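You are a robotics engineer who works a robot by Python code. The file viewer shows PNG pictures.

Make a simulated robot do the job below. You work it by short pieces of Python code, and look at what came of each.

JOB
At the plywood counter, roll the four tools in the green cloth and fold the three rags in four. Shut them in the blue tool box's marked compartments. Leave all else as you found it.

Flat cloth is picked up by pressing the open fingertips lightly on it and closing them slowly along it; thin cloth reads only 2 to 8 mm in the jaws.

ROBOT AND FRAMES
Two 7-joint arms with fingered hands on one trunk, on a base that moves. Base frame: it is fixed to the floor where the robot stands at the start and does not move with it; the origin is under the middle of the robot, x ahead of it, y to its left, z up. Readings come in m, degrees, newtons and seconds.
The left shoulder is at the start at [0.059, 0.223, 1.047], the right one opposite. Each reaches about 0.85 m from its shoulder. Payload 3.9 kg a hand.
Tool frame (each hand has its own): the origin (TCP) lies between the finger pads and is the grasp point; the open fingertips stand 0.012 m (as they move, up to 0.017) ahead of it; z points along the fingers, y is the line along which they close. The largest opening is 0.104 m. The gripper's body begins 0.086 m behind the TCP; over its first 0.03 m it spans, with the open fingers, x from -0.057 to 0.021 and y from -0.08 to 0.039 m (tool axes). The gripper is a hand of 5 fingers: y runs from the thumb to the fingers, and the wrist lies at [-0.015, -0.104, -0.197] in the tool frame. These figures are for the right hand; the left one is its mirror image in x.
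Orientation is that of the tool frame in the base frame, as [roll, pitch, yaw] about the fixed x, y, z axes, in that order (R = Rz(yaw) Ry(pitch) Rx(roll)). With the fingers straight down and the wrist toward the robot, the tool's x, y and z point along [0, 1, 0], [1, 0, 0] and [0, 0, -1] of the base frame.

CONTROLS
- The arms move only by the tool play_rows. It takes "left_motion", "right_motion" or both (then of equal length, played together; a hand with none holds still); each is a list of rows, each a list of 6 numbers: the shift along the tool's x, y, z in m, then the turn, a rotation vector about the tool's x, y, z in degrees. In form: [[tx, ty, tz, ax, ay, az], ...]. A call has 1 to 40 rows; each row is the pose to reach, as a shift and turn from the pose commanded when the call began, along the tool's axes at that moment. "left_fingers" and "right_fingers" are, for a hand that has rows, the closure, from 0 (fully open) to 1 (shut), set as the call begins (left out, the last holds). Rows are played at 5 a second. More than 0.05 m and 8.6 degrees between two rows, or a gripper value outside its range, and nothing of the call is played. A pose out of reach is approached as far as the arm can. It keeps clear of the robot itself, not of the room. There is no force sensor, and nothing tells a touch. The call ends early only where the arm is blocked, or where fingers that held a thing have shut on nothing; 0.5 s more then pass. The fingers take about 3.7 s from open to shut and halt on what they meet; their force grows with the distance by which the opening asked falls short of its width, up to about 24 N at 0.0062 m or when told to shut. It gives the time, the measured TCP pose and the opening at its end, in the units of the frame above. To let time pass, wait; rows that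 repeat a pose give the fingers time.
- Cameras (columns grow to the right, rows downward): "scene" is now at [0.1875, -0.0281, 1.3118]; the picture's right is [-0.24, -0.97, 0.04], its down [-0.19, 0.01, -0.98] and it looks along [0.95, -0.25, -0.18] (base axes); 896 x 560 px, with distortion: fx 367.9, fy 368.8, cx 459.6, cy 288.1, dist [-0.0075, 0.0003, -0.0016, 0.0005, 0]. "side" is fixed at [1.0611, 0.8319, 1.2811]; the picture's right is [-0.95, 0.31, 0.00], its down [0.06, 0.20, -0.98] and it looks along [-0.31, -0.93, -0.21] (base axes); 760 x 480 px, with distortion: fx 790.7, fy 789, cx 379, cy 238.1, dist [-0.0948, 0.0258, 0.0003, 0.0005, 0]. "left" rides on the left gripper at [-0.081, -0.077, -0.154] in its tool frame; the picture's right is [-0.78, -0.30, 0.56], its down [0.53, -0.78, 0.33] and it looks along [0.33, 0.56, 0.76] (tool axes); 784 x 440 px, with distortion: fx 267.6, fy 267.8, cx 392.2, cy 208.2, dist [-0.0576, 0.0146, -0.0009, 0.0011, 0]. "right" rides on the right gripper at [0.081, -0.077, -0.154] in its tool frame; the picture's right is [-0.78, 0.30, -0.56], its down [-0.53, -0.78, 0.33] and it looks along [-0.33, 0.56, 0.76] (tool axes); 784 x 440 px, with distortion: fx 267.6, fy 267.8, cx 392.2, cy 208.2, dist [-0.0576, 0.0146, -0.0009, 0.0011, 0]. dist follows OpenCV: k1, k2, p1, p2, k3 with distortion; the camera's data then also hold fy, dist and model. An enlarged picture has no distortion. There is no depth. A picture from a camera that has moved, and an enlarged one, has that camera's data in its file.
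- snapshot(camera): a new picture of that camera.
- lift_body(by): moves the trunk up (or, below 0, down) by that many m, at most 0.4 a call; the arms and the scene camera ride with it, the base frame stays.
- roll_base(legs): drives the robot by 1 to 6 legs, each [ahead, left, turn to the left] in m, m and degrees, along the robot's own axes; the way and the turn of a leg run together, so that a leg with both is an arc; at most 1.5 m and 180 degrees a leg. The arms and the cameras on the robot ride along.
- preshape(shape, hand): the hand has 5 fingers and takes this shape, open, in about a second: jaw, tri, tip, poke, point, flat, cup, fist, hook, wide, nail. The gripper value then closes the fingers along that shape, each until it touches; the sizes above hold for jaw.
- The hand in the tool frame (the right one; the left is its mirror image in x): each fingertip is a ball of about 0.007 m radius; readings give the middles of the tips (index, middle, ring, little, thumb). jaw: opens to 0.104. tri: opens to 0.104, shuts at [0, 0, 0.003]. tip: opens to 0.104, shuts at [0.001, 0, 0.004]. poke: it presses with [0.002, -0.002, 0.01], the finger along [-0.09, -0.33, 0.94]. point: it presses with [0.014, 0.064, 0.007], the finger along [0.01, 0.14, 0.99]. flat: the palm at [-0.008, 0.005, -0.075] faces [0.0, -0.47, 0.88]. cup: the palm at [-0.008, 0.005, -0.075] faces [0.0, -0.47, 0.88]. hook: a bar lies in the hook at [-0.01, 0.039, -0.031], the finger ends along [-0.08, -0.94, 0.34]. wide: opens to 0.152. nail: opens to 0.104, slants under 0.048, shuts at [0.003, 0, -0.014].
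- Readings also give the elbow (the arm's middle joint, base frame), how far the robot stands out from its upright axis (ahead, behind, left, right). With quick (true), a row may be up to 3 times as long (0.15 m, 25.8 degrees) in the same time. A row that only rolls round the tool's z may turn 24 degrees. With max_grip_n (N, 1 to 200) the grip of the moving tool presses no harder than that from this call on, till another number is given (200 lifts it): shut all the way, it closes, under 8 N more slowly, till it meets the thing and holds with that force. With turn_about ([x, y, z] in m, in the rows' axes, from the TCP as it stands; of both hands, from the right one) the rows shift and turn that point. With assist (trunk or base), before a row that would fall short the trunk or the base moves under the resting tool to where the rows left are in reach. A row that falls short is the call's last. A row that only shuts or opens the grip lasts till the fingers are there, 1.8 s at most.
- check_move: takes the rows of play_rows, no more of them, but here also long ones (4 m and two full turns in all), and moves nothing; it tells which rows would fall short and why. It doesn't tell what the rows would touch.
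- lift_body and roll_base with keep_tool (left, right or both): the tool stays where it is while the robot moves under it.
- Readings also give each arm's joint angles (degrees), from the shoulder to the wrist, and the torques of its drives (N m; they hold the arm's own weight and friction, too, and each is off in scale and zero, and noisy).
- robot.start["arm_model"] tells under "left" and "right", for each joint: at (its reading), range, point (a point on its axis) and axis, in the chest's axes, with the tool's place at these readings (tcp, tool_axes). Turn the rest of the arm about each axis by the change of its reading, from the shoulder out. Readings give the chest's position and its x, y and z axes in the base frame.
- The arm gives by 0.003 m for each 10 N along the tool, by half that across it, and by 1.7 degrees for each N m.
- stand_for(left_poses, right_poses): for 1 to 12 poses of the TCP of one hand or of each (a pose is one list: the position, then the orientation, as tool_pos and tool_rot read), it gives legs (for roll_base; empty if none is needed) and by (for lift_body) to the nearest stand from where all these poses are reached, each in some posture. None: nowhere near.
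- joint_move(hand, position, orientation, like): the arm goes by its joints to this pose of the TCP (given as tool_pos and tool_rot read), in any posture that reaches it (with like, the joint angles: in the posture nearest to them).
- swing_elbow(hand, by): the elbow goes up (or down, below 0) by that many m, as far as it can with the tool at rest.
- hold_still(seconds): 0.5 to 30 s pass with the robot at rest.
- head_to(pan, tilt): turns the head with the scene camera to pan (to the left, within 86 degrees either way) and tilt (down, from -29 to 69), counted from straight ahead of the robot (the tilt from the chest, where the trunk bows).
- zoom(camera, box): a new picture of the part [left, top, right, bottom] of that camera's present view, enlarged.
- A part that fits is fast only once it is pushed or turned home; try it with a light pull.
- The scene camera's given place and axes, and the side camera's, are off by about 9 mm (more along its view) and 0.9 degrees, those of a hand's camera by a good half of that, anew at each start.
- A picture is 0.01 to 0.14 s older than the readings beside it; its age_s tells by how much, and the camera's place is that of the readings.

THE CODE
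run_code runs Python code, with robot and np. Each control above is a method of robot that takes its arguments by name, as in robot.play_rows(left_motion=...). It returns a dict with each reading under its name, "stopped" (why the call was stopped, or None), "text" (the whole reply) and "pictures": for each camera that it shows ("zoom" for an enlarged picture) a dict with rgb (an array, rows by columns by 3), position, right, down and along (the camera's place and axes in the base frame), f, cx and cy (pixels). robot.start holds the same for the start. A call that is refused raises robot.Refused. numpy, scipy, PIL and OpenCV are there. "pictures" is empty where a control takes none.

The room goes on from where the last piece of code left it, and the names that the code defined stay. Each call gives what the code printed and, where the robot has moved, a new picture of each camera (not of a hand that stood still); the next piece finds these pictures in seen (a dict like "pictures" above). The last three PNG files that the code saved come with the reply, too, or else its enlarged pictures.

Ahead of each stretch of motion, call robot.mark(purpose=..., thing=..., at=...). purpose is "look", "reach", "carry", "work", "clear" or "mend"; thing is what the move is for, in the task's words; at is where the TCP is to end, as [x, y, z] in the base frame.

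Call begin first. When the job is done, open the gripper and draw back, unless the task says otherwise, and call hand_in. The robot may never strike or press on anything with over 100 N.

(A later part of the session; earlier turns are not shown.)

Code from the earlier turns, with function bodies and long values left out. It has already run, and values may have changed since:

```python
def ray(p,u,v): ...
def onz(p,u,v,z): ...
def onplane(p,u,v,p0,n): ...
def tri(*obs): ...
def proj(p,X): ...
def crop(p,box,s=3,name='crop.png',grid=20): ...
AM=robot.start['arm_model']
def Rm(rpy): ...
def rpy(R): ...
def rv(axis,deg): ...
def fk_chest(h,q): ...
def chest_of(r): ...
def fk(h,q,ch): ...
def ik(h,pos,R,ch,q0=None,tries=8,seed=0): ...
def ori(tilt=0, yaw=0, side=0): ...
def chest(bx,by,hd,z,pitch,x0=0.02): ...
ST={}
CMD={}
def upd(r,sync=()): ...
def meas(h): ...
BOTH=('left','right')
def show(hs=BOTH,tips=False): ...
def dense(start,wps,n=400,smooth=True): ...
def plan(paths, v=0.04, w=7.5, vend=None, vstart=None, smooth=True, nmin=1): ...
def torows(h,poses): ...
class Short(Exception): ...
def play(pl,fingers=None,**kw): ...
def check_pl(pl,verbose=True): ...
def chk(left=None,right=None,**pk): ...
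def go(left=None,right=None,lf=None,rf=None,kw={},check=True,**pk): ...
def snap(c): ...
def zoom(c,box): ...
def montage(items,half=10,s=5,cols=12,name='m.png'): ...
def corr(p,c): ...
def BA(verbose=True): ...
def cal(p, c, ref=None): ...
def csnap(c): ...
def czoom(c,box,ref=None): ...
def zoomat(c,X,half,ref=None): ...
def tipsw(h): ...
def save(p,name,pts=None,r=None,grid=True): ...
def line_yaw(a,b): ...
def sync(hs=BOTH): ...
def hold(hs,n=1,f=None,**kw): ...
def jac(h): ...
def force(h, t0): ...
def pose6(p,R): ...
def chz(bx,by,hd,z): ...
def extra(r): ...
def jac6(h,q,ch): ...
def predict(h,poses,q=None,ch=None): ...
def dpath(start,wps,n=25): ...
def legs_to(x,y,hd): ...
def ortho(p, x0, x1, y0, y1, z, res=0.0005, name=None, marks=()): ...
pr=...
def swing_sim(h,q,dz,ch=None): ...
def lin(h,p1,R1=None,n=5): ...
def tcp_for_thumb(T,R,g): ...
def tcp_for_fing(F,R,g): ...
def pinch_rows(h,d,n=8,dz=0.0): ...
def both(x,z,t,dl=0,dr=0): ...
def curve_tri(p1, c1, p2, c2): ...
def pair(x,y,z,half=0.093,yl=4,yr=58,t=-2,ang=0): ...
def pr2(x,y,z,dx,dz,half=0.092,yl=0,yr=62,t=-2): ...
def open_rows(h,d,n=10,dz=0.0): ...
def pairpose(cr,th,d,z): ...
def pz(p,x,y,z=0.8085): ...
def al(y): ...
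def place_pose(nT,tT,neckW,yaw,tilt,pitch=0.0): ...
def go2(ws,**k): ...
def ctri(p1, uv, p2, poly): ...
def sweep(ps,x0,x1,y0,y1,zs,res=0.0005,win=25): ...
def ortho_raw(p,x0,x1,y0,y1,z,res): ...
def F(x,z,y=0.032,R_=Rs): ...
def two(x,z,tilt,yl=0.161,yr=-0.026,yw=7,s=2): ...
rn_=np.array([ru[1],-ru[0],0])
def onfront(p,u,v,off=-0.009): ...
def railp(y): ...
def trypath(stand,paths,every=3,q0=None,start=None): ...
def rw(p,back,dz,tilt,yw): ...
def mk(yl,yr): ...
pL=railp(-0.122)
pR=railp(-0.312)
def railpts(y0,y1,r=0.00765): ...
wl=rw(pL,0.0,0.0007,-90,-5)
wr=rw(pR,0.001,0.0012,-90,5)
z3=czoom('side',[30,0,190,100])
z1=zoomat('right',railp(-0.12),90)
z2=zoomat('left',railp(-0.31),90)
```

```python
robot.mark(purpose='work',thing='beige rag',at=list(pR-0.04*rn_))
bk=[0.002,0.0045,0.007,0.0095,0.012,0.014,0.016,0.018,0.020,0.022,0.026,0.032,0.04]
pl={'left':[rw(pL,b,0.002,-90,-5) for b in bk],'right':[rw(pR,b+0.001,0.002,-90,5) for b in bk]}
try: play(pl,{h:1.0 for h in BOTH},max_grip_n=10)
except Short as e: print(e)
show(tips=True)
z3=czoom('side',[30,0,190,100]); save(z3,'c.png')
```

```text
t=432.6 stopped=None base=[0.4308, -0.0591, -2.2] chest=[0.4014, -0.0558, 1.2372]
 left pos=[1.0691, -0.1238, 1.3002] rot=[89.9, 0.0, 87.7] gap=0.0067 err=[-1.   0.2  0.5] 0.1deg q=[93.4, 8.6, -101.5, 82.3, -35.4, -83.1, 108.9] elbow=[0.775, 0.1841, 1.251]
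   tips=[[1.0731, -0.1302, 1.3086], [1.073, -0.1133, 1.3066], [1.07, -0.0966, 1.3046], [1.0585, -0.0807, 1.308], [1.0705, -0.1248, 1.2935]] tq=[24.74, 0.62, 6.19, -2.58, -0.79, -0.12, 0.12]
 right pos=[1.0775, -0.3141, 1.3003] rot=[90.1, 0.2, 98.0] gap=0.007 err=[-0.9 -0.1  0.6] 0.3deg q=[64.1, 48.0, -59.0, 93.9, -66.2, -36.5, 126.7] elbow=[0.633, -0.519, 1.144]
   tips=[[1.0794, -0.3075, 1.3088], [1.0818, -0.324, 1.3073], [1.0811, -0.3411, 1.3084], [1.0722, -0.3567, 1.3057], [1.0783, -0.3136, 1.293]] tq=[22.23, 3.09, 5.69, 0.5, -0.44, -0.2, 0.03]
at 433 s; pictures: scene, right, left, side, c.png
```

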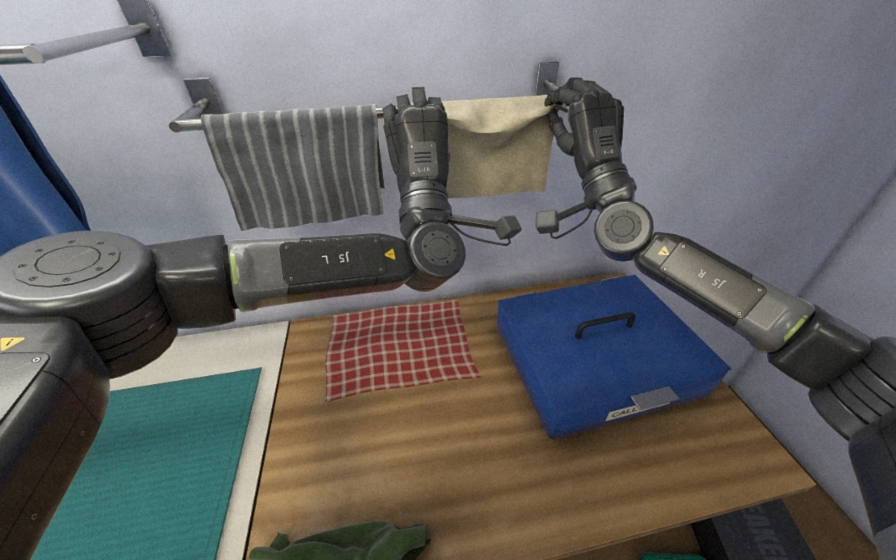

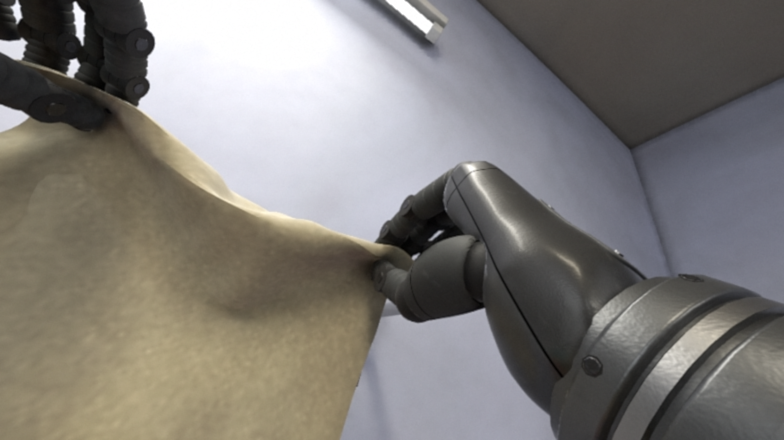

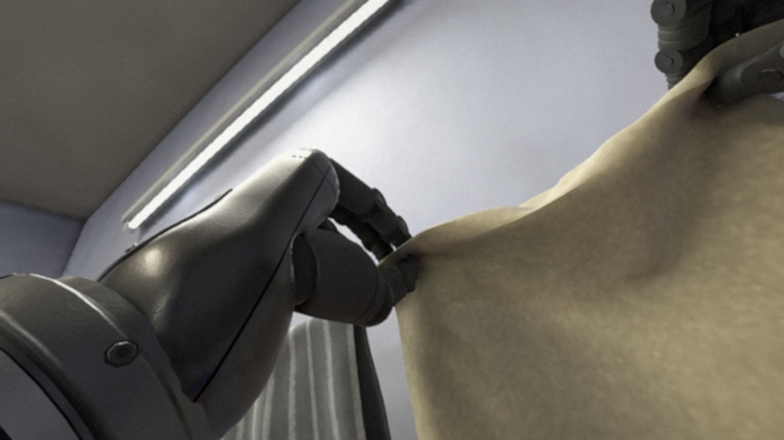

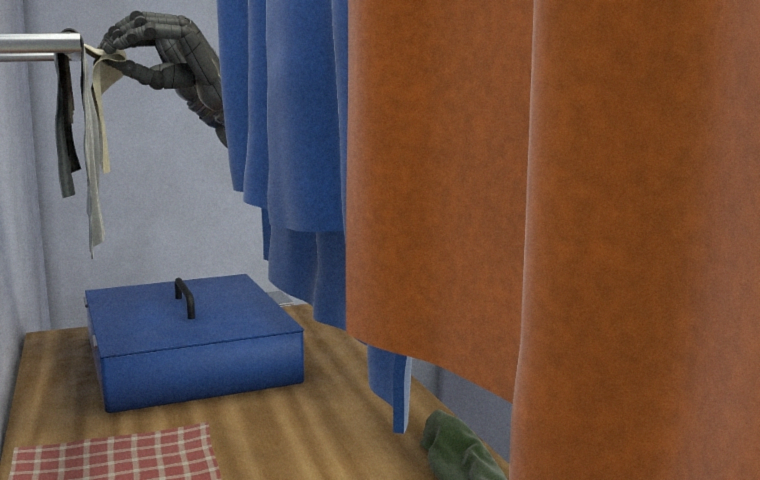

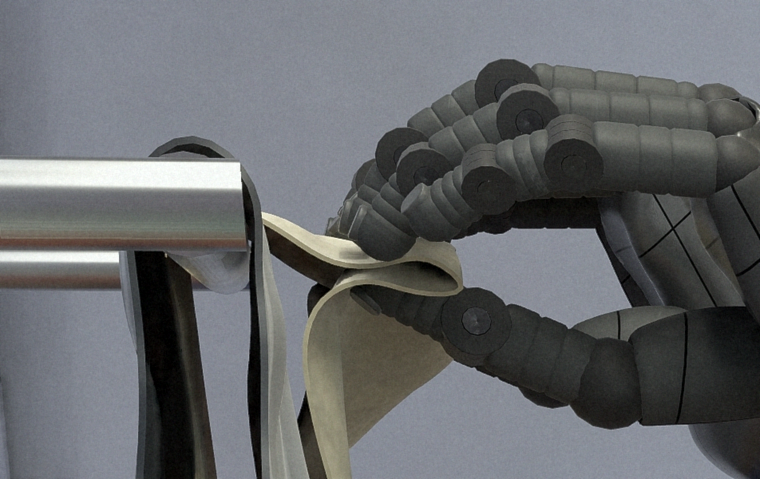

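```python
robot.mark(purpose='carry',thing='beige rag',at=[0.955,-0.205,1.0])
L_=[rw(pL+[0,0.003,0],0.10,0.018,-80,-5),rw(pL+[0,0.015,0],0.165,-0.005,-66,-5),(np.array([0.925,-0.045,1.17]),ori(-45,-5)),(np.array([0.945,-0.010,1.05]),ori(-28,-5))]
R_=[rw(pR+[0,-0.002,0],0.10,0.018,-80,5),rw(pR+[0,0.008,0],0.17,-0.005,-66,5),(np.array([0.930,-0.243,1.17]),ori(-45,6)),(np.array([0.947,-0.208,1.05]),ori(-28,6))]
go(left=L_,right=R_,lf=1.0,rf=1.0,kw=dict(max_grip_n=18),v=0.03,vstart=0.01,vend=0.008)
show()
zs=zoomat('side',np.array([0.95,-0.1,0.97]),150); save(zs,'c.png')
```

```text
t=437.6 stopped=None base=[0.4309, -0.0591, -2.2] chest=[0.4009, -0.0546, 1.2361]
 left pos=[0.9457, -0.0101, 1.0511] rot=[152.0, -0.3, 84.9] gap=0.003 err=[ 0.7 -0.1  1.1] 0.3deg q=[80.4, 34.0, -90.5, 119.9, 14.7, -83.5, 88.0] elbow=[0.733, 0.323, 1.187]
 right pos=[0.947, -0.2077, 1.0508] rot=[151.8, 0.2, 95.8] gap=0.0 err=[0.  0.3 0.8] 0.3deg q=[74.3, 48.5, -83.1, 122.3, 15.6, -67.9, 77.5] elbow=[0.644, -0.52, 1.174]
at 438 s; pictures: scene, right, left, side, c.png
```

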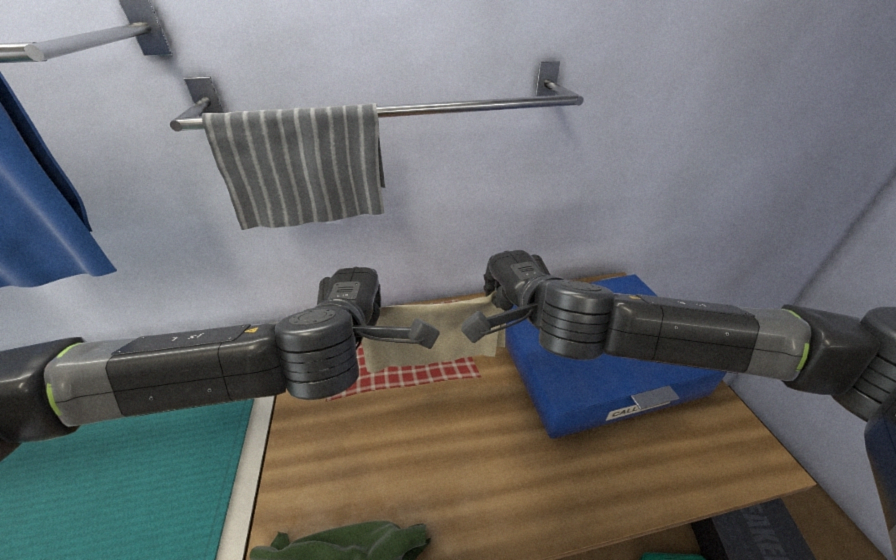

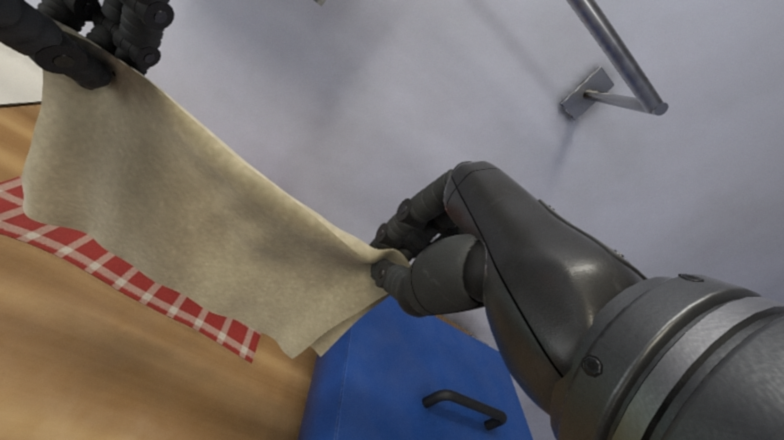

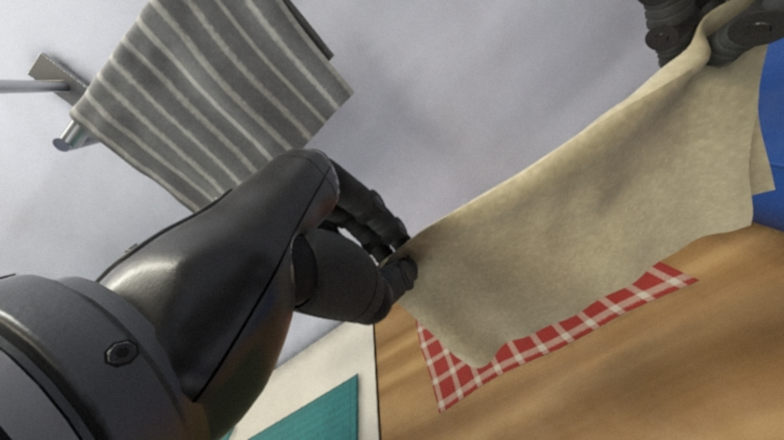

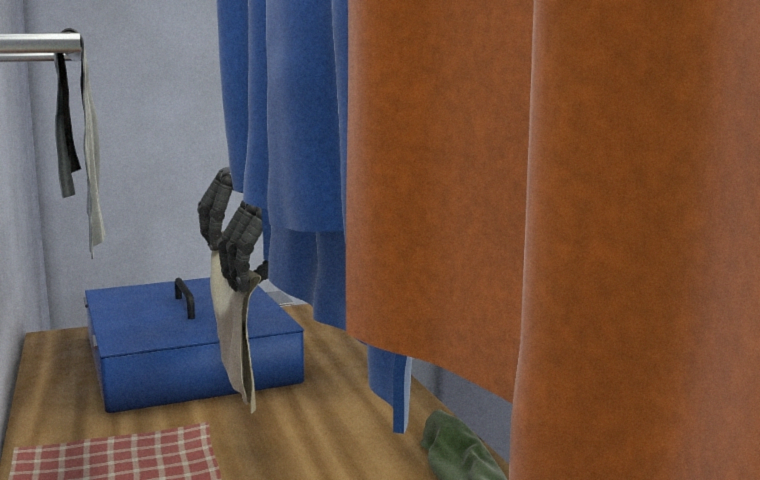

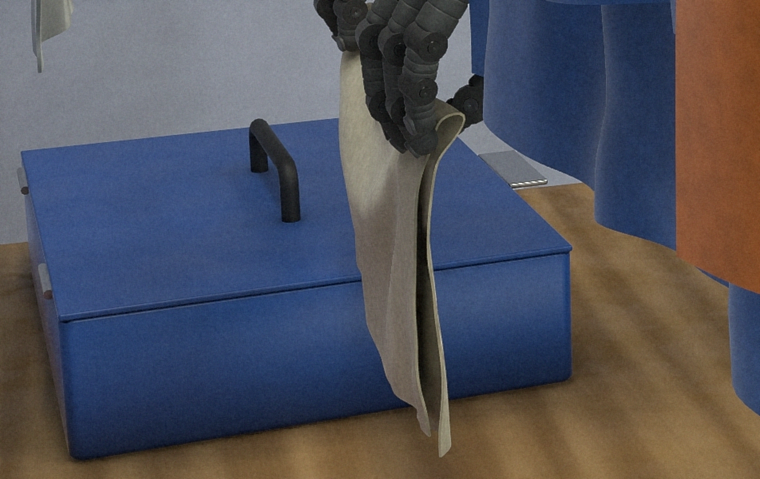

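```python
def twb(x,z,tilt,yl=-0.010,yr=-0.208,yw=5.5):
    return (np.array([x-0.002,yl,z]),ori(tilt,-yw)),(np.array([x,yr,z]),ori(tilt,yw))
robot.mark(purpose='work',thing='beige rag',at=[0.818,-0.208,0.82])
go2([twb(0.957,0.975,-24),twb(0.943,0.935,-24),twb(0.905,0.888,-26),twb(0.860,0.848,-28),twb(0.828,0.827,-28),twb(0.816,0.8205,-27)],v=0.016,vstart=0.012,vend=0.005)
show()
za=zoomat('scene',np.array([0.88,-0.11,0.80]),130); ortho(za,0.72,1.02,-0.32,0.08,0.803,0.0005,'o.png')
```

```text
t=442.5 stopped=None base=[0.4309, -0.0591, -2.2] chest=[0.3993, -0.0545, 1.2372]
 left pos=[0.8148, -0.0106, 0.821] rot=[152.8, -0.1, 84.6] gap=0.003 err=[ 0.8 -0.6  0.5] 0.2deg q=[50.7, 30.1, -109.2, 115.1, -23.5, -88.1, 106.4] elbow=[0.675, 0.306, 1.045]
 right pos=[0.8156, -0.2078, 0.8208] rot=[152.8, 0.2, 95.6] gap=0.0 err=[-0.4  0.2  0.3] 0.3deg q=[40.4, 48.2, -95.8, 118.8, -31.1, -67.9, 99.7] elbow=[0.569, -0.515, 1.058]
at 443 s; pictures: scene, right, left, side, o.png
```

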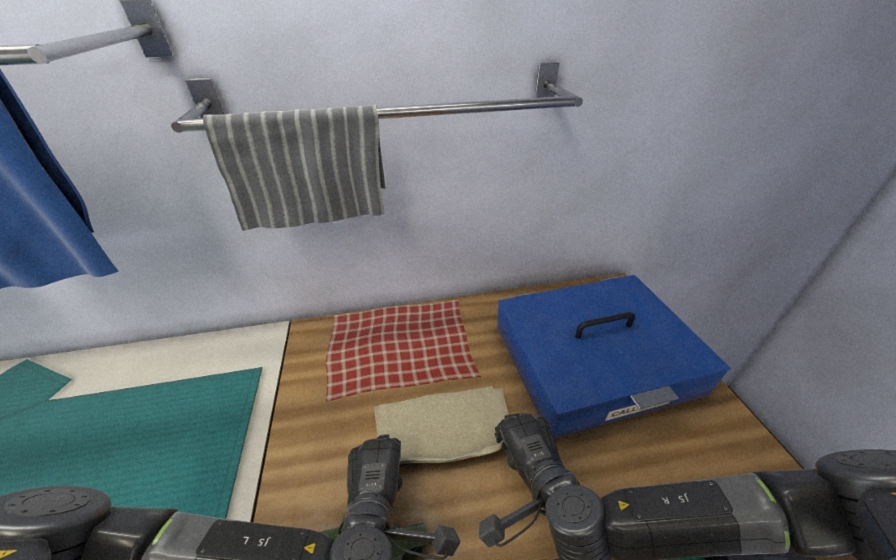

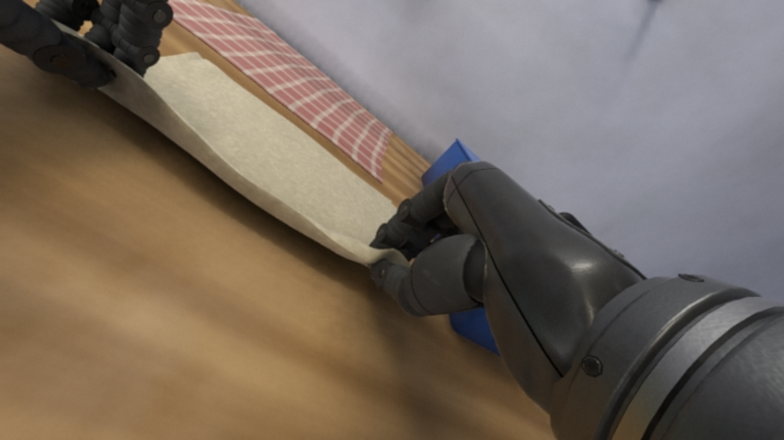

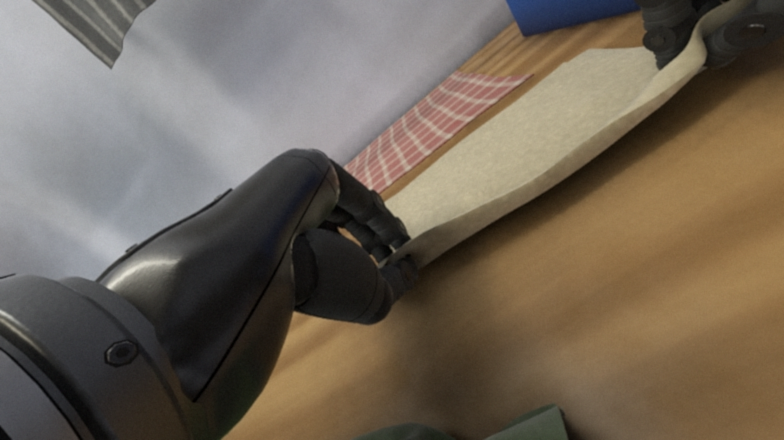

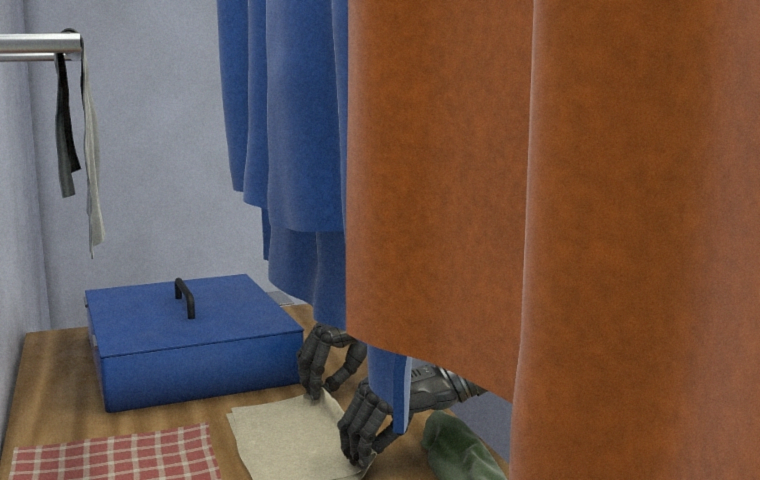

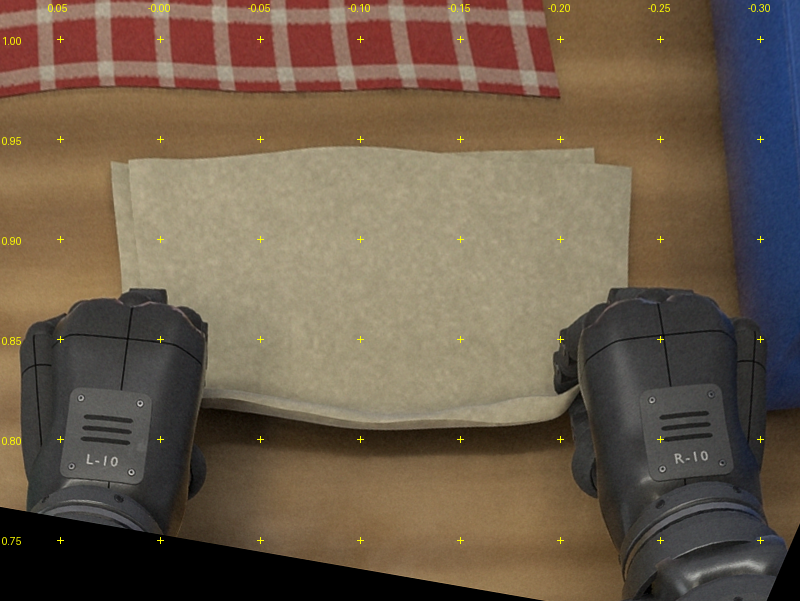

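```python
robot.mark(purpose='clear',thing='beige rag',at=[0.79,-0.215,0.865])
pl={h:lin(h,CMD[h][0]+CMD[h][1][:,1]*0.007+[-0.004,0,0.001],n=6) for h in BOTH}
play(pl,{h:0.64 for h in BOTH})
pL_,RL_=CMD['left']; pR_,RR_=CMD['right']
go(left=[(pL_+[-0.018,0.002,0.012],RL_),(pL_+[-0.028,0.012,0.055],ori(-24,-6))],right=[(pR_+[-0.018,-0.001,0.012],RR_),(pR_+[-0.036,-0.008,0.05],ori(-34,6))],vstart=0.006,vend=0.015,v=0.02)
show()
za=zoomat('scene',np.array([0.88,-0.11,0.80]),130); ortho(za,0.72,1.02,-0.32,0.08,0.803,0.0005,'o.png')
zb=zoomat('scene',np.array([0.82,-0.475,0.88]),50); save(zb,'b.png')
zs=zoomat('side',np.array([1.0,-0.4,0.88]),130); save(zs,'c.png')
```

```text
t=446.6 stopped=None base=[0.4309, -0.0591, -2.2] chest=[0.3994, -0.0546, 1.2358]
 left pos=[0.7889, 0.0014, 0.8803] rot=[156.0, 0.0, 84.1] gap=0.0381 err=[ 0.7 -0.   0.6] 0.1deg q=[55.1, 34.2, -107.1, 129.7, -16.4, -94.9, 100.6] elbow=[0.681, 0.326, 1.069]
 right pos=[0.7823, -0.2154, 0.8749] rot=[146.1, -0.2, 95.8] gap=0.0374 err=[0.1 0.  0.2] 0.3deg q=[37.7, 54.1, -96.5, 130.4, -40.8, -74.1, 99.5] elbow=[0.544, -0.537, 1.069]
at 447 s; pictures: scene, right, left, side, o.png, b.png, c.png
```

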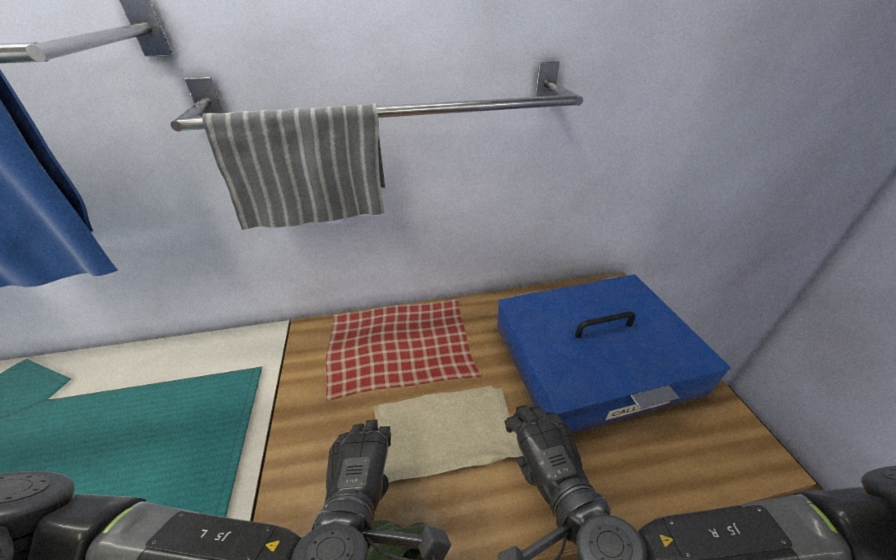

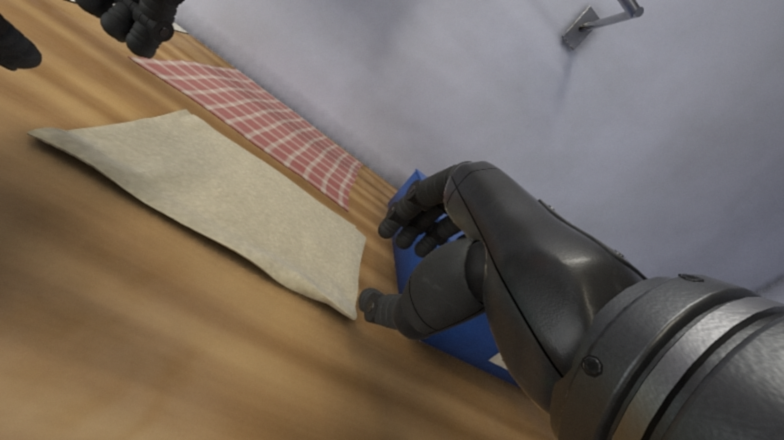

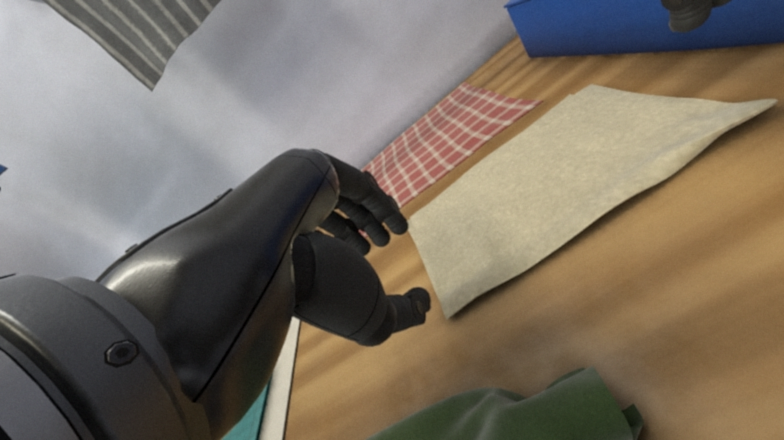

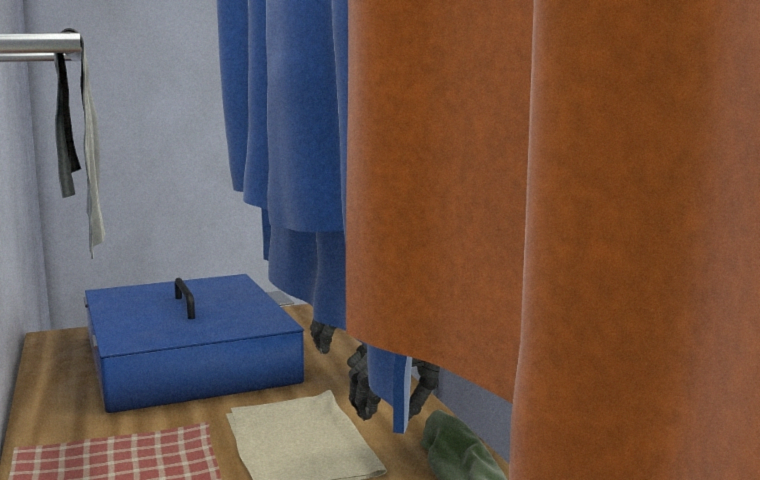

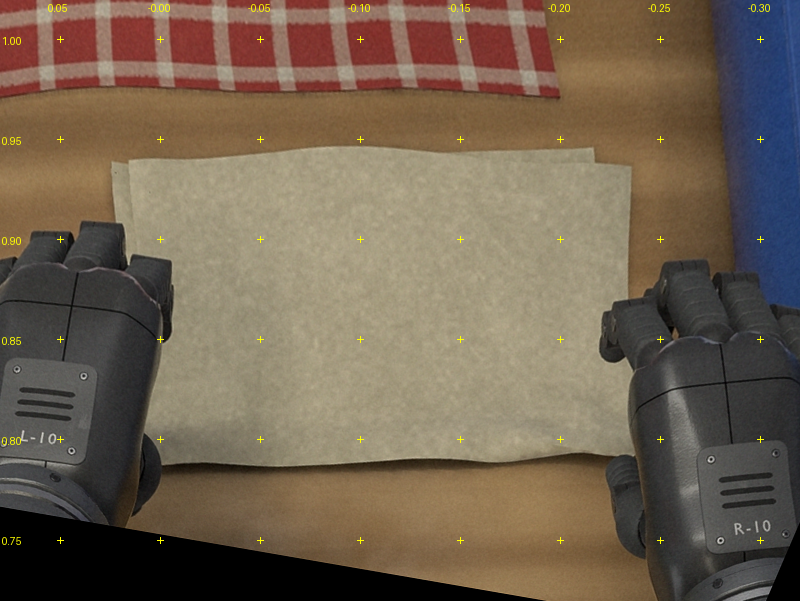

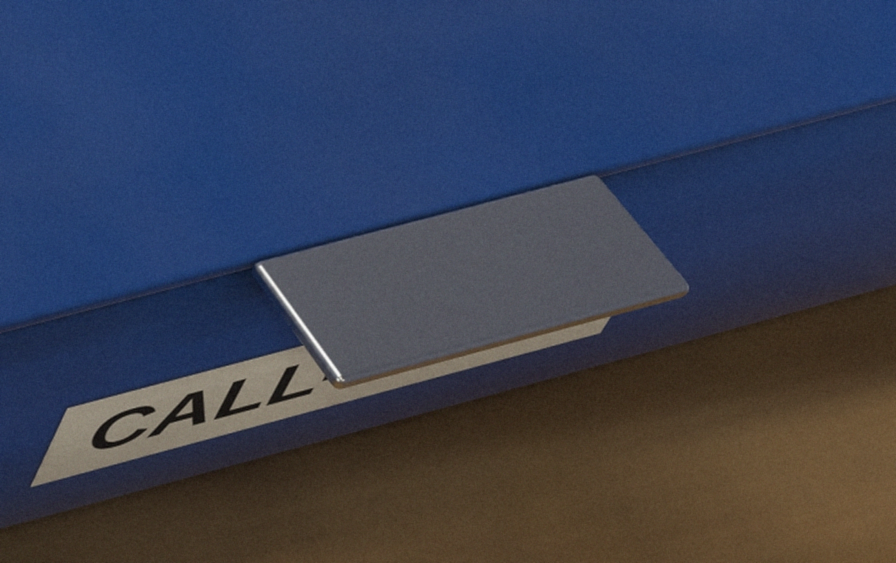

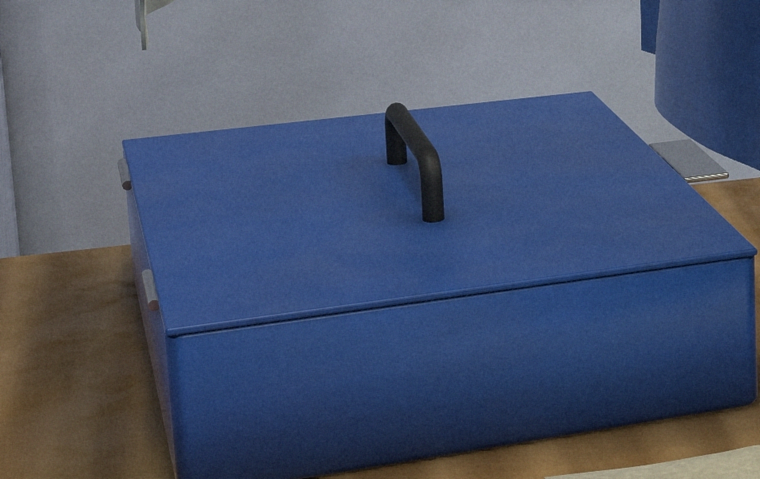

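```python
p=csnap('scene'); save(p,'a_scene.png')
p2=csnap('side'); save(p2,'a_side.png')
show(BOTH,False)
```

```text
t=446.6 stopped=None base=[0.4309, -0.0591, -2.2] chest=[0.3994, -0.0546, 1.2358]
 left pos=[0.7889, 0.0014, 0.8803] rot=[156.0, 0.0, 84.1] gap=0.0381 err=[ 0.7 -0.   0.6] 0.1deg q=[55.1, 34.2, -107.1, 129.7, -16.4, -94.9, 100.6] elbow=[0.681, 0.326, 1.069]
 right pos=[0.7823, -0.2154, 0.8749] rot=[146.1, -0.2, 95.8] gap=0.0374 err=[0.1 0.  0.2] 0.3deg q=[37.7, 54.1, -96.5, 130.4, -40.8, -74.1, 99.5] elbow=[0.544, -0.537, 1.069]
at 447 s; pictures: a_scene.png, a_side.png
```

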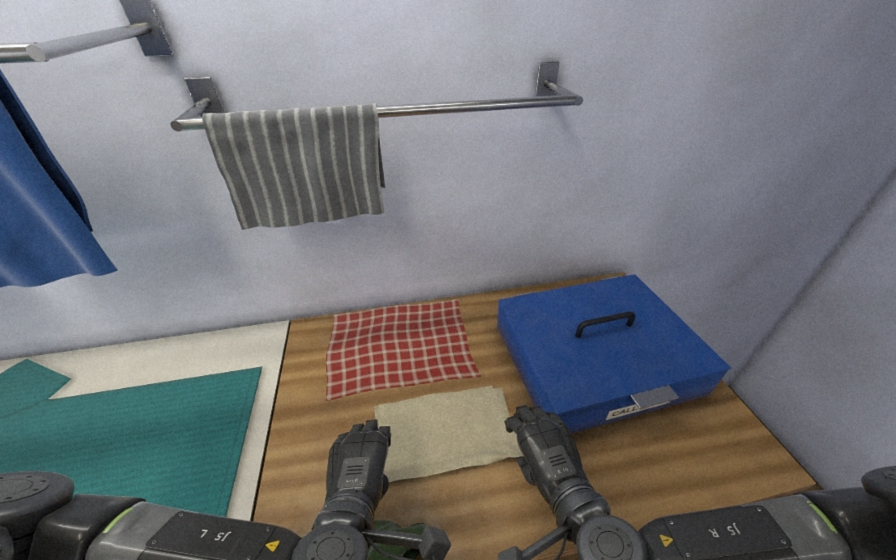

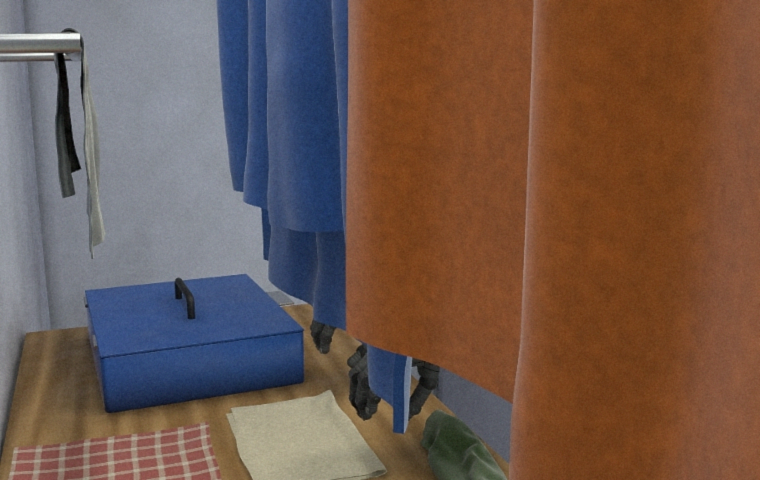

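```python
BYAW=5.4
ba,bl=al(BYAW)   # ba: along the hinge (left), bl: front->back
TAB=np.array([0.817,-0.474,0.887])
HB=np.array([1.111,-0.2675,0.884])+0.005*bl
HP=HB+ba*np.dot(TAB-HB,ba)
print(HP,np.dot(HP-TAB,bl))
def lidp(th,P=TAB):
    return HP+rv(ba,th)@(P-HP)
def lidw(th,P=TAB,t0=-60,k=0.36):
    return (lidp(th,P),ori(t0+k*th,BYAW))
print(lidp(45),lidp(100))
pre=(TAB-0.052*bl+[0,0,0.002],ori(-60,BYAW))
w=[(np.array([0.765,-0.30,0.892]),ori(-44,6)),(np.array([0.762,-0.42,0.892]),ori(-56,6)),pre,lidw(0)]+[lidw(t) for t in range(10,111,10)]
out=predict('right',dpath(CMD['right'],w,n=60))
for o in out[::3]+[out[-1]]: print(np.round(o[0]),np.round(o[1],3),np.round(o[2],3),round(o[3],4))
print(chk(right=w[:4]))
print(AM['right']['range'])
```

```text
[ 1.1327 -0.4442  0.884 ] 0.31712858429357865
[ 0.9116 -0.4651  1.1104] [ 1.1905 -0.4387  1.1958]
[ 38.  54. -97. 130. -41. -74. 100.] [ 0.543 -0.537  1.07 ] [ 0.588 -0.251  0.98 ] 0.0
[ 35.  64. -98. 131. -53. -70. 108.] [ 0.509 -0.565  1.101] [ 0.567 -0.297  0.973] 0.0
[ 33.  71. -99. 128. -65. -68. 120.] [ 0.483 -0.583  1.13 ] [ 0.555 -0.343  0.959] 0.0
[  32.   76. -100.  123.  -75.  -68.  133.] [ 0.465 -0.592  1.152] [ 0.548 -0.391  0.941] 0.0
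[  31.   79. -101.  116.  -84.  -71.  145.] [ 0.454 -0.597  1.166] [ 0.544 -0.438  0.923] 0.0
[  31.   81. -101.  107.  -90.  -74.  157.] [ 0.448 -0.599  1.175] [ 0.543 -0.492  0.907] 0.0
[  31.   80. -100.  101.  -91.  -75.  162.] [ 0.453 -0.597  1.169] [ 0.556 -0.514  0.896] 0.0
[ 35.  77. -98.  99. -88. -69. 161.] [ 0.466 -0.594  1.161] [ 0.598 -0.51   0.902] 0.0
[ 40.  87. -95. 110. -85. -59. 158.] [ 0.44  -0.604  1.205] [ 0.603 -0.509  0.967] 0.0
[ 44.  93. -91. 117. -78. -48. 154.] [ 0.419 -0.605  1.233] [ 0.617 -0.508  1.025] 0.0
[ 49.  96. -85. 121. -67. -36. 148.] [ 0.406 -0.604  1.248] [ 0.638 -0.506  1.08 ] 0.0
[ 52.  96. -76. 121. -48. -25. 133.] [ 0.406 -0.604  1.251] [ 0.666 -0.503  1.131] 0.0
[ 51.  93. -64. 119. -11. -19. 100.] [ 0.423 -0.605  1.243] [ 0.7   -0.5    1.178] 0.0
[ 56.  86. -57. 113.  30. -22.  59.] [ 0.457 -0.604  1.223] [ 0.74  -0.496  1.22 ] 0.0
[ 66.  77. -58. 105.  50. -31.  38.] [ 0.503 -0.596  1.209] [ 0.784 -0.492  1.256] 0.0
[ 73.  68. -59.  94.  58. -38.  27.] [ 0.555 -0.579  1.206] [ 0.833 -0.488  1.286] 0.0
[ 80.  58. -60.  81.  63. -43.  18.] [ 0.606 -0.553  1.211] [ 0.884 -0.483  1.309] 0.0
[ 85.  48. -61.  65.  67. -45.   8.] [ 0.654 -0.517  1.223] [ 0.937 -0.478  1.324] 0.0
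[ 90.  35. -61.  43.  73. -46.  -5.] [ 0.701 -0.462  1.243] [ 0.99  -0.473  1.332] 0.0
[ 95.  20. -62.  16.  81. -45. -21.] [ 0.737 -0.386  1.269] [ 1.03  -0.447  1.321] 0.03
[ 95.  49. -86.  72.  93. -46.  12.] [ 0.647 -0.522  1.255] [ 0.935 -0.436  1.296] 0.1971
check 10 rows: every row is in reach
True
[[-66.0, 170.0], [-23.0, 147.0], [-147.0, 147.0], [2.0, 144.0], [-164.0, 164.0], [-115.0, 115.0], [-172.0, 172.0]]
at 447 s; pictures: scene, side
```

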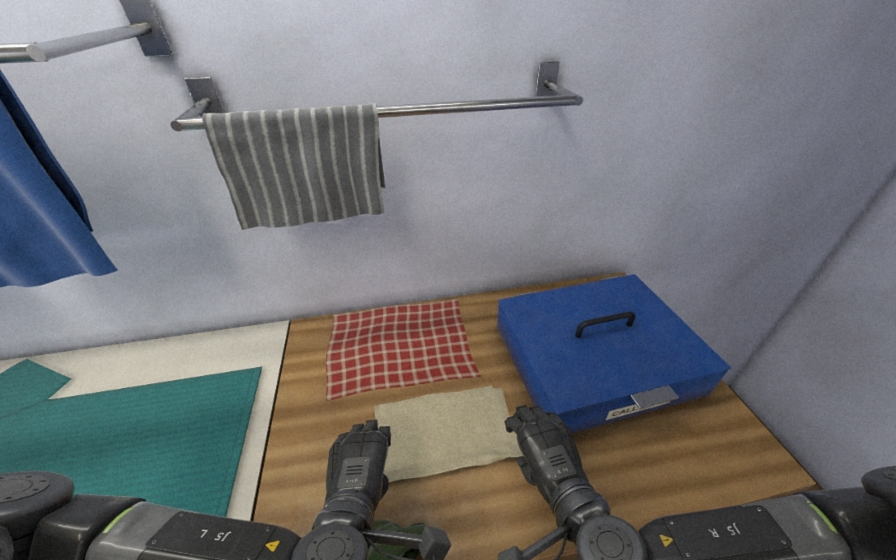

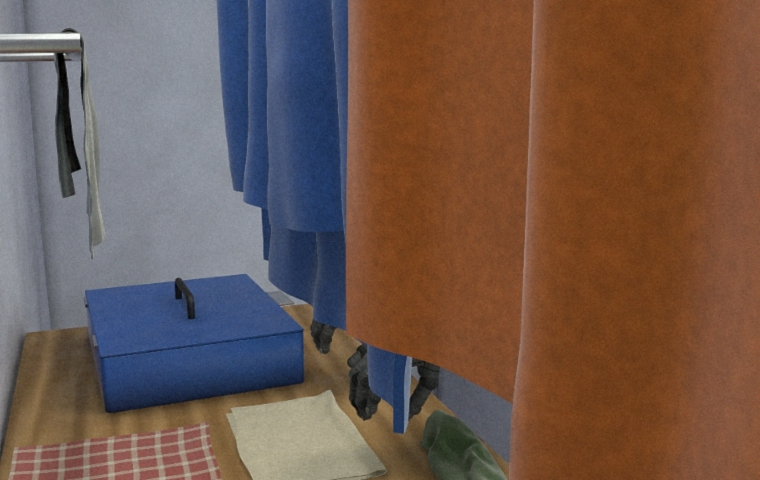

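```python
for bx in (0.49,0.51):
    print(bx)
    pre=(TAB-0.052*bl+[0,0,0.002],ori(-56,BYAW))
    w=[(np.array([0.765,-0.30,0.892]),ori(-44,6)),(np.array([0.762,-0.42,0.892]),ori(-52,6)),pre,lidw(0,t0=-56,k=0.27)]+[lidw(t,t0=-56,k=0.27) for t in range(10,111,10)]
    trypath((bx,-0.06,-2.2,1.237),{'right':w},every=12,start={'right':CMD['right']})
for k in ST:
    if 'stand' in k or 'ahead' in k: print(k,ST[k])
```

```text
0.49
right start [ 0.782 -0.215  0.875]
   [  30.   55. -102.  136.  -52.  -81.   99.] [ 0.584 -0.543  1.06 ] [ 0.588 -0.251  0.98 ] 0.0
   [  28.   68. -105.  135.  -68.  -78.  112.] [ 0.545 -0.58   1.11 ] [ 0.562 -0.311  0.97 ] 0.0
   [  27.   77. -106.  130.  -79.  -76.  128.] [ 0.52  -0.598  1.154] [ 0.551 -0.373  0.952] 0.0
   [  27.   83. -107.  122.  -88.  -77.  142.] [ 0.504 -0.605  1.185] [ 0.546 -0.436  0.937] 0.0
   [  27.   86. -107.  110.  -93.  -80.  157.] [ 0.496 -0.607  1.2  ] [ 0.545 -0.506  0.919] 0.0
   [  31.   83. -104.  106.  -90.  -75.  159.] [ 0.509 -0.605  1.186] [ 0.593 -0.51   0.911] 0.0
   [  35.   93. -100.  117.  -88.  -65.  157.] [ 0.483 -0.609  1.233] [ 0.604 -0.509  0.974] 0.0
   [ 39. 102. -93. 126. -81. -52. 155.] [ 0.451 -0.604  1.276] [ 0.623 -0.507  1.046] 0.0
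   [ 44. 107. -83. 131. -68. -37. 150.] [ 0.432 -0.598  1.297] [ 0.654 -0.505  1.113] 0.0
   [ 42. 107. -65. 130. -42. -25. 133.] [ 0.439 -0.598  1.302] [ 0.695 -0.501  1.173] 0.0
   [ 19. 105. -31. 124.  -9. -20. 109.] [ 0.476 -0.6    1.313] [ 0.747 -0.496  1.224] 0.0
   [-12. 113.   3. 115.   6. -17. 106.] [ 0.532 -0.585  1.358] [ 0.805 -0.49   1.265] 0.0
   [-27. 125.  14. 102.  11. -12. 111.] [ 0.592 -0.551  1.398] [ 0.869 -0.484  1.295] 0.0
   [-38. 137.  18.  86.  16.  -4. 116.] [ 0.653 -0.508  1.416] [ 0.936 -0.478  1.312] 0.0
   [-49. 147.  20.  67.   6.   6. 134.] [ 0.714 -0.462  1.404] [ 1.004 -0.471  1.318] 0.0
   [-66. 147.  46.  47. -45.  20. 169.] [ 0.754 -0.458  1.338] [ 1.056 -0.465  1.312] 0.0086
0.51
right start [ 0.782 -0.215  0.875]
   [  28.   55. -103.  137.  -55.  -83.   99.] [ 0.595 -0.544  1.057] [ 0.588 -0.251  0.98 ] 0.0001
   [  26.   68. -107.  136.  -71.  -80.  112.] [ 0.559 -0.581  1.109] [ 0.562 -0.311  0.97 ] 0.0
   [  25.   78. -109.  130.  -82.  -79.  128.] [ 0.535 -0.598  1.155] [ 0.551 -0.373  0.952] 0.0
   [  25.   84. -109.  122.  -90.  -80.  142.] [ 0.52  -0.606  1.187] [ 0.546 -0.436  0.937] 0.0
   [  25.   87. -109.  111.  -95.  -83.  157.] [ 0.513 -0.608  1.202] [ 0.545 -0.506  0.919] 0.0
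   [  29.   84. -105.  107.  -92.  -78.  159.] [ 0.524 -0.606  1.19 ] [ 0.593 -0.51   0.911] 0.0
   [  33.   94. -102.  118.  -90.  -68.  157.] [ 0.497 -0.609  1.24 ] [ 0.604 -0.509  0.974] 0.0
   [ 37. 104. -95. 128. -84. -55. 157.] [ 0.465 -0.602  1.287] [ 0.623 -0.507  1.046] 0.0
   [ 41. 110. -84. 133. -72. -40. 153.] [ 0.443 -0.593  1.312] [ 0.654 -0.505  1.113] 0.0
   [ 40. 111. -67. 133. -49. -27. 141.] [ 0.446 -0.592  1.319] [ 0.695 -0.501  1.173] 0.0
   [ 22. 110. -37. 128. -21. -21. 123.] [ 0.482 -0.592  1.337] [ 0.747 -0.496  1.224] 0.0
   [ -5. 116.  -7. 118.  -7. -18. 120.] [ 0.537 -0.577  1.378] [ 0.805 -0.49   1.265] 0.0
   [-21. 126.   7. 106.  -1. -12. 125.] [ 0.597 -0.547  1.412] [ 0.869 -0.484  1.295] 0.0
   [-34. 136.  14.  91.   3.  -5. 129.] [ 0.657 -0.512  1.425] [ 0.936 -0.478  1.312] 0.0
   [-45. 145.  18.  73.   7.   3. 132.] [ 0.717 -0.472  1.415] [ 1.004 -0.471  1.318] 0.0
   [-61. 147.  37.  52. -36.  16. 167.] [ 0.765 -0.459  1.357] [ 1.065 -0.466  1.311] 0.0
stands out [0.4, 0.34, 0.46, 0.54]
at 447 s; pictures: none, as the robot has not moved
```

```python
robot.mark(purpose='reach',thing='tool box lid tab',at=[0.765,-0.479,0.889])
r=robot.roll_base(legs=legs_to(0.497,-0.06,-2.2),keep_tool='both'); upd(r,BOTH); print(r['stopped']); show()
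pre=(TAB-0.050*bl+[0,0,0.002],ori(-57,BYAW))
w=[(np.array([0.765,-0.30,0.893]),ori(-44,6)),(np.array([0.761,-0.42,0.893]),ori(-53,6)),pre]
go(right=w,left=[(np.array([0.80,0.04,0.92]),ori(-24,-6)),(np.array([0.83,0.11,0.97]),ori(-26,-6))],v=0.04)
show(tips=True)
pr=csnap('right'); save(pr,'a_r.png',pts=[TAB,[0.799,-0.437,0.887],[0.807,-0.515,0.887]])
zs=zoomat('side',[0.85,-0.47,0.89],110); save(zs,'a_s.png',pts=[TAB,[0.799,-0.437,0.887],[0.807,-0.515,0.887]])
zb=zoomat('scene',TAB,90); save(zb,'a_b.png',pts=[TAB,[0.799,-0.437,0.887],[0.807,-0.515,0.887]])
```

```text
None
t=448.7 stopped=None base=[0.4928, -0.0588, -2.1] chest=[0.4652, -0.0562, 1.2369]
 left pos=[0.7887, 0.0006, 0.8803] rot=[155.9, 0.0, 84.1] gap=0.0381 err=[0. 0. 0.] 0.0deg q=[49.0, 31.6, -112.6, 135.8, -25.4, -105.9, 100.4] elbow=[0.733, 0.313, 1.04]
 right pos=[0.7825, -0.2159, 0.8754] rot=[146.0, -0.2, 95.8] gap=0.0374 err=[0. 0. 0.] 0.0deg q=[30.5, 55.6, -101.8, 136.1, -51.6, -81.1, 99.5] elbow=[0.584, -0.543, 1.061]
check 9 rows: left hand would fall short: row 4, 5, 6, 7, 8, 9 (row 4: joint 4 at its end (1 is at the shoulder); short by 0.021 m and 0.0 degrees; the last pose is in reach with the trunk moved by -0.35 m; with assist the robot looks for a place from which the rows are in reach)
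Traceback (most recent call last):
  File "code162", line 5, in <module>
    go(right=w,left=[(np.array([0.80,0.04,0.92]),ori(-24,-6)),(np.array([0.83,0.11,0.97]),ori(-26,-6))],v=0.04)
    ~~^^^^^^^^^^^^^^^^^^^^^^^^^^^^^^^^^^^^^^^^^^^^^^^^^^^^^^^^^^^^^^^^^^^^^^^^^^^^^^^^^^^^^^^^^^^^^^^^^^^^^^^^^
  File "code13", line 32, in go
    if check and not check_pl(pl,False): raise Short('not played')
                                         ^^^^^^^^^^^^^^^^^^^^^^^^^
Short: not played
at 449 s; pictures: scene, side
```

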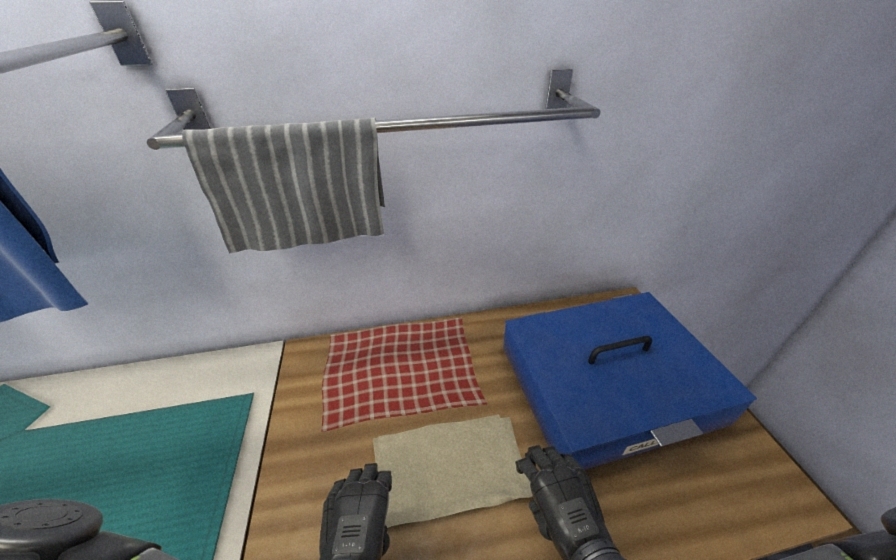

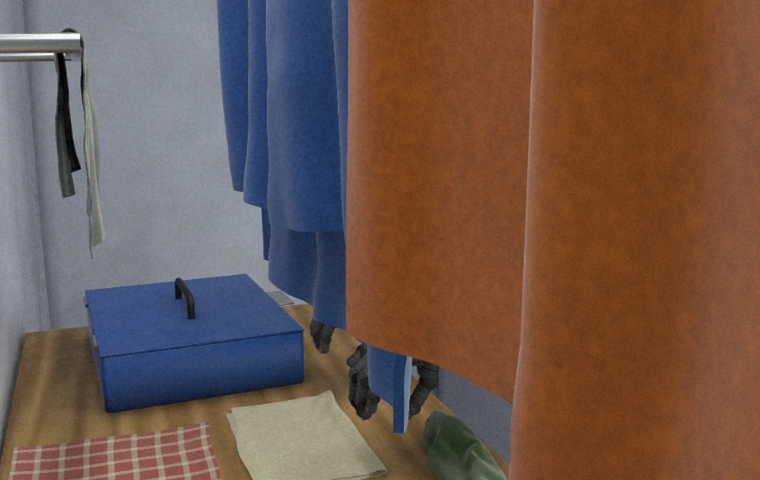

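```python
show()
robot.mark(purpose='reach',thing='tool box lid tab',at=[0.767,-0.479,0.889])
pre=(TAB-0.050*bl+[0,0,0.002],ori(-57,BYAW))
w=[(np.array([0.765,-0.30,0.893]),ori(-44,6)),(np.array([0.761,-0.42,0.893]),ori(-53,6)),pre]
go(right=w,left=[(np.array([0.84,0.05,0.905]),ori(-22,-6)),(np.array([0.90,0.12,0.92]),ori(-20,-6))],v=0.04)
show(tips=True)
TP=[TAB,[0.799,-0.437,0.887],[0.807,-0.515,0.887]]
pr=csnap('right'); save(pr,'a_r.png',pts=TP)
zs=zoomat('side',[0.85,-0.47,0.89],110); save(zs,'a_s.png',pts=TP)
zb=zoomat('scene',TAB,90); save(zb,'a_b.png',pts=TP)
```

```text
t=448.7 stopped=None base=[0.4928, -0.0588, -2.1] chest=[0.4652, -0.0562, 1.2369]
 left pos=[0.7887, 0.0006, 0.8803] rot=[155.9, 0.0, 84.1] gap=0.0381 err=[0. 0. 0.] 0.0deg q=[49.0, 31.6, -112.6, 135.8, -25.4, -105.9, 100.4] elbow=[0.733, 0.313, 1.04]
 right pos=[0.7825, -0.2159, 0.8754] rot=[146.0, -0.2, 95.8] gap=0.0374 err=[0. 0. 0.] 0.0deg q=[30.5, 55.6, -101.8, 136.1, -51.6, -81.1, 99.5] elbow=[0.584, -0.543, 1.061]
t=451.5 stopped=None base=[0.4928, -0.0588, -2.1] chest=[0.4652, -0.0562, 1.237]
 left pos=[0.9003, 0.1197, 0.9193] rot=[160.0, -0.2, 84.0] gap=0.0381 err=[ 0.3 -0.3 -0.7] 0.2deg q=[66.9, 60.9, -105.1, 134.9, -4.3, -70.7, 96.4] elbow=[0.686, 0.436, 1.162]
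   tips=[[0.9255, 0.1114, 0.9243], [0.9274, 0.1281, 0.924], [0.927, 0.1446, 0.9288], [0.9262, 0.1591, 0.9412], [0.8762, 0.122, 0.9069]] tq=[12.69, 1.94, 4.95, 3.03, -1.0, -0.06, 0.08]
 right pos=[0.7672, -0.4786, 0.8893] rot=[123.2, 0.1, 95.6] gap=0.0374 err=[-0.   0.1  0.3] 0.3deg q=[22.8, 85.8, -102.6, 107.5, -94.3, -81.9, 159.6] elbow=[0.497, -0.605, 1.195]
   tips=[[0.7837, -0.4711, 0.9084], [0.7858, -0.4878, 0.9091], [0.7843, -0.5047, 0.9112], [0.7762, -0.5204, 0.9191], [0.7541, -0.4801, 0.8648]] tq=[3.3, 14.27, 2.23, 0.56, -0.44, -0.64, 0.05]
at 452 s; pictures: scene, right, left, side, a_r.png, a_s.png, a_b.png
```

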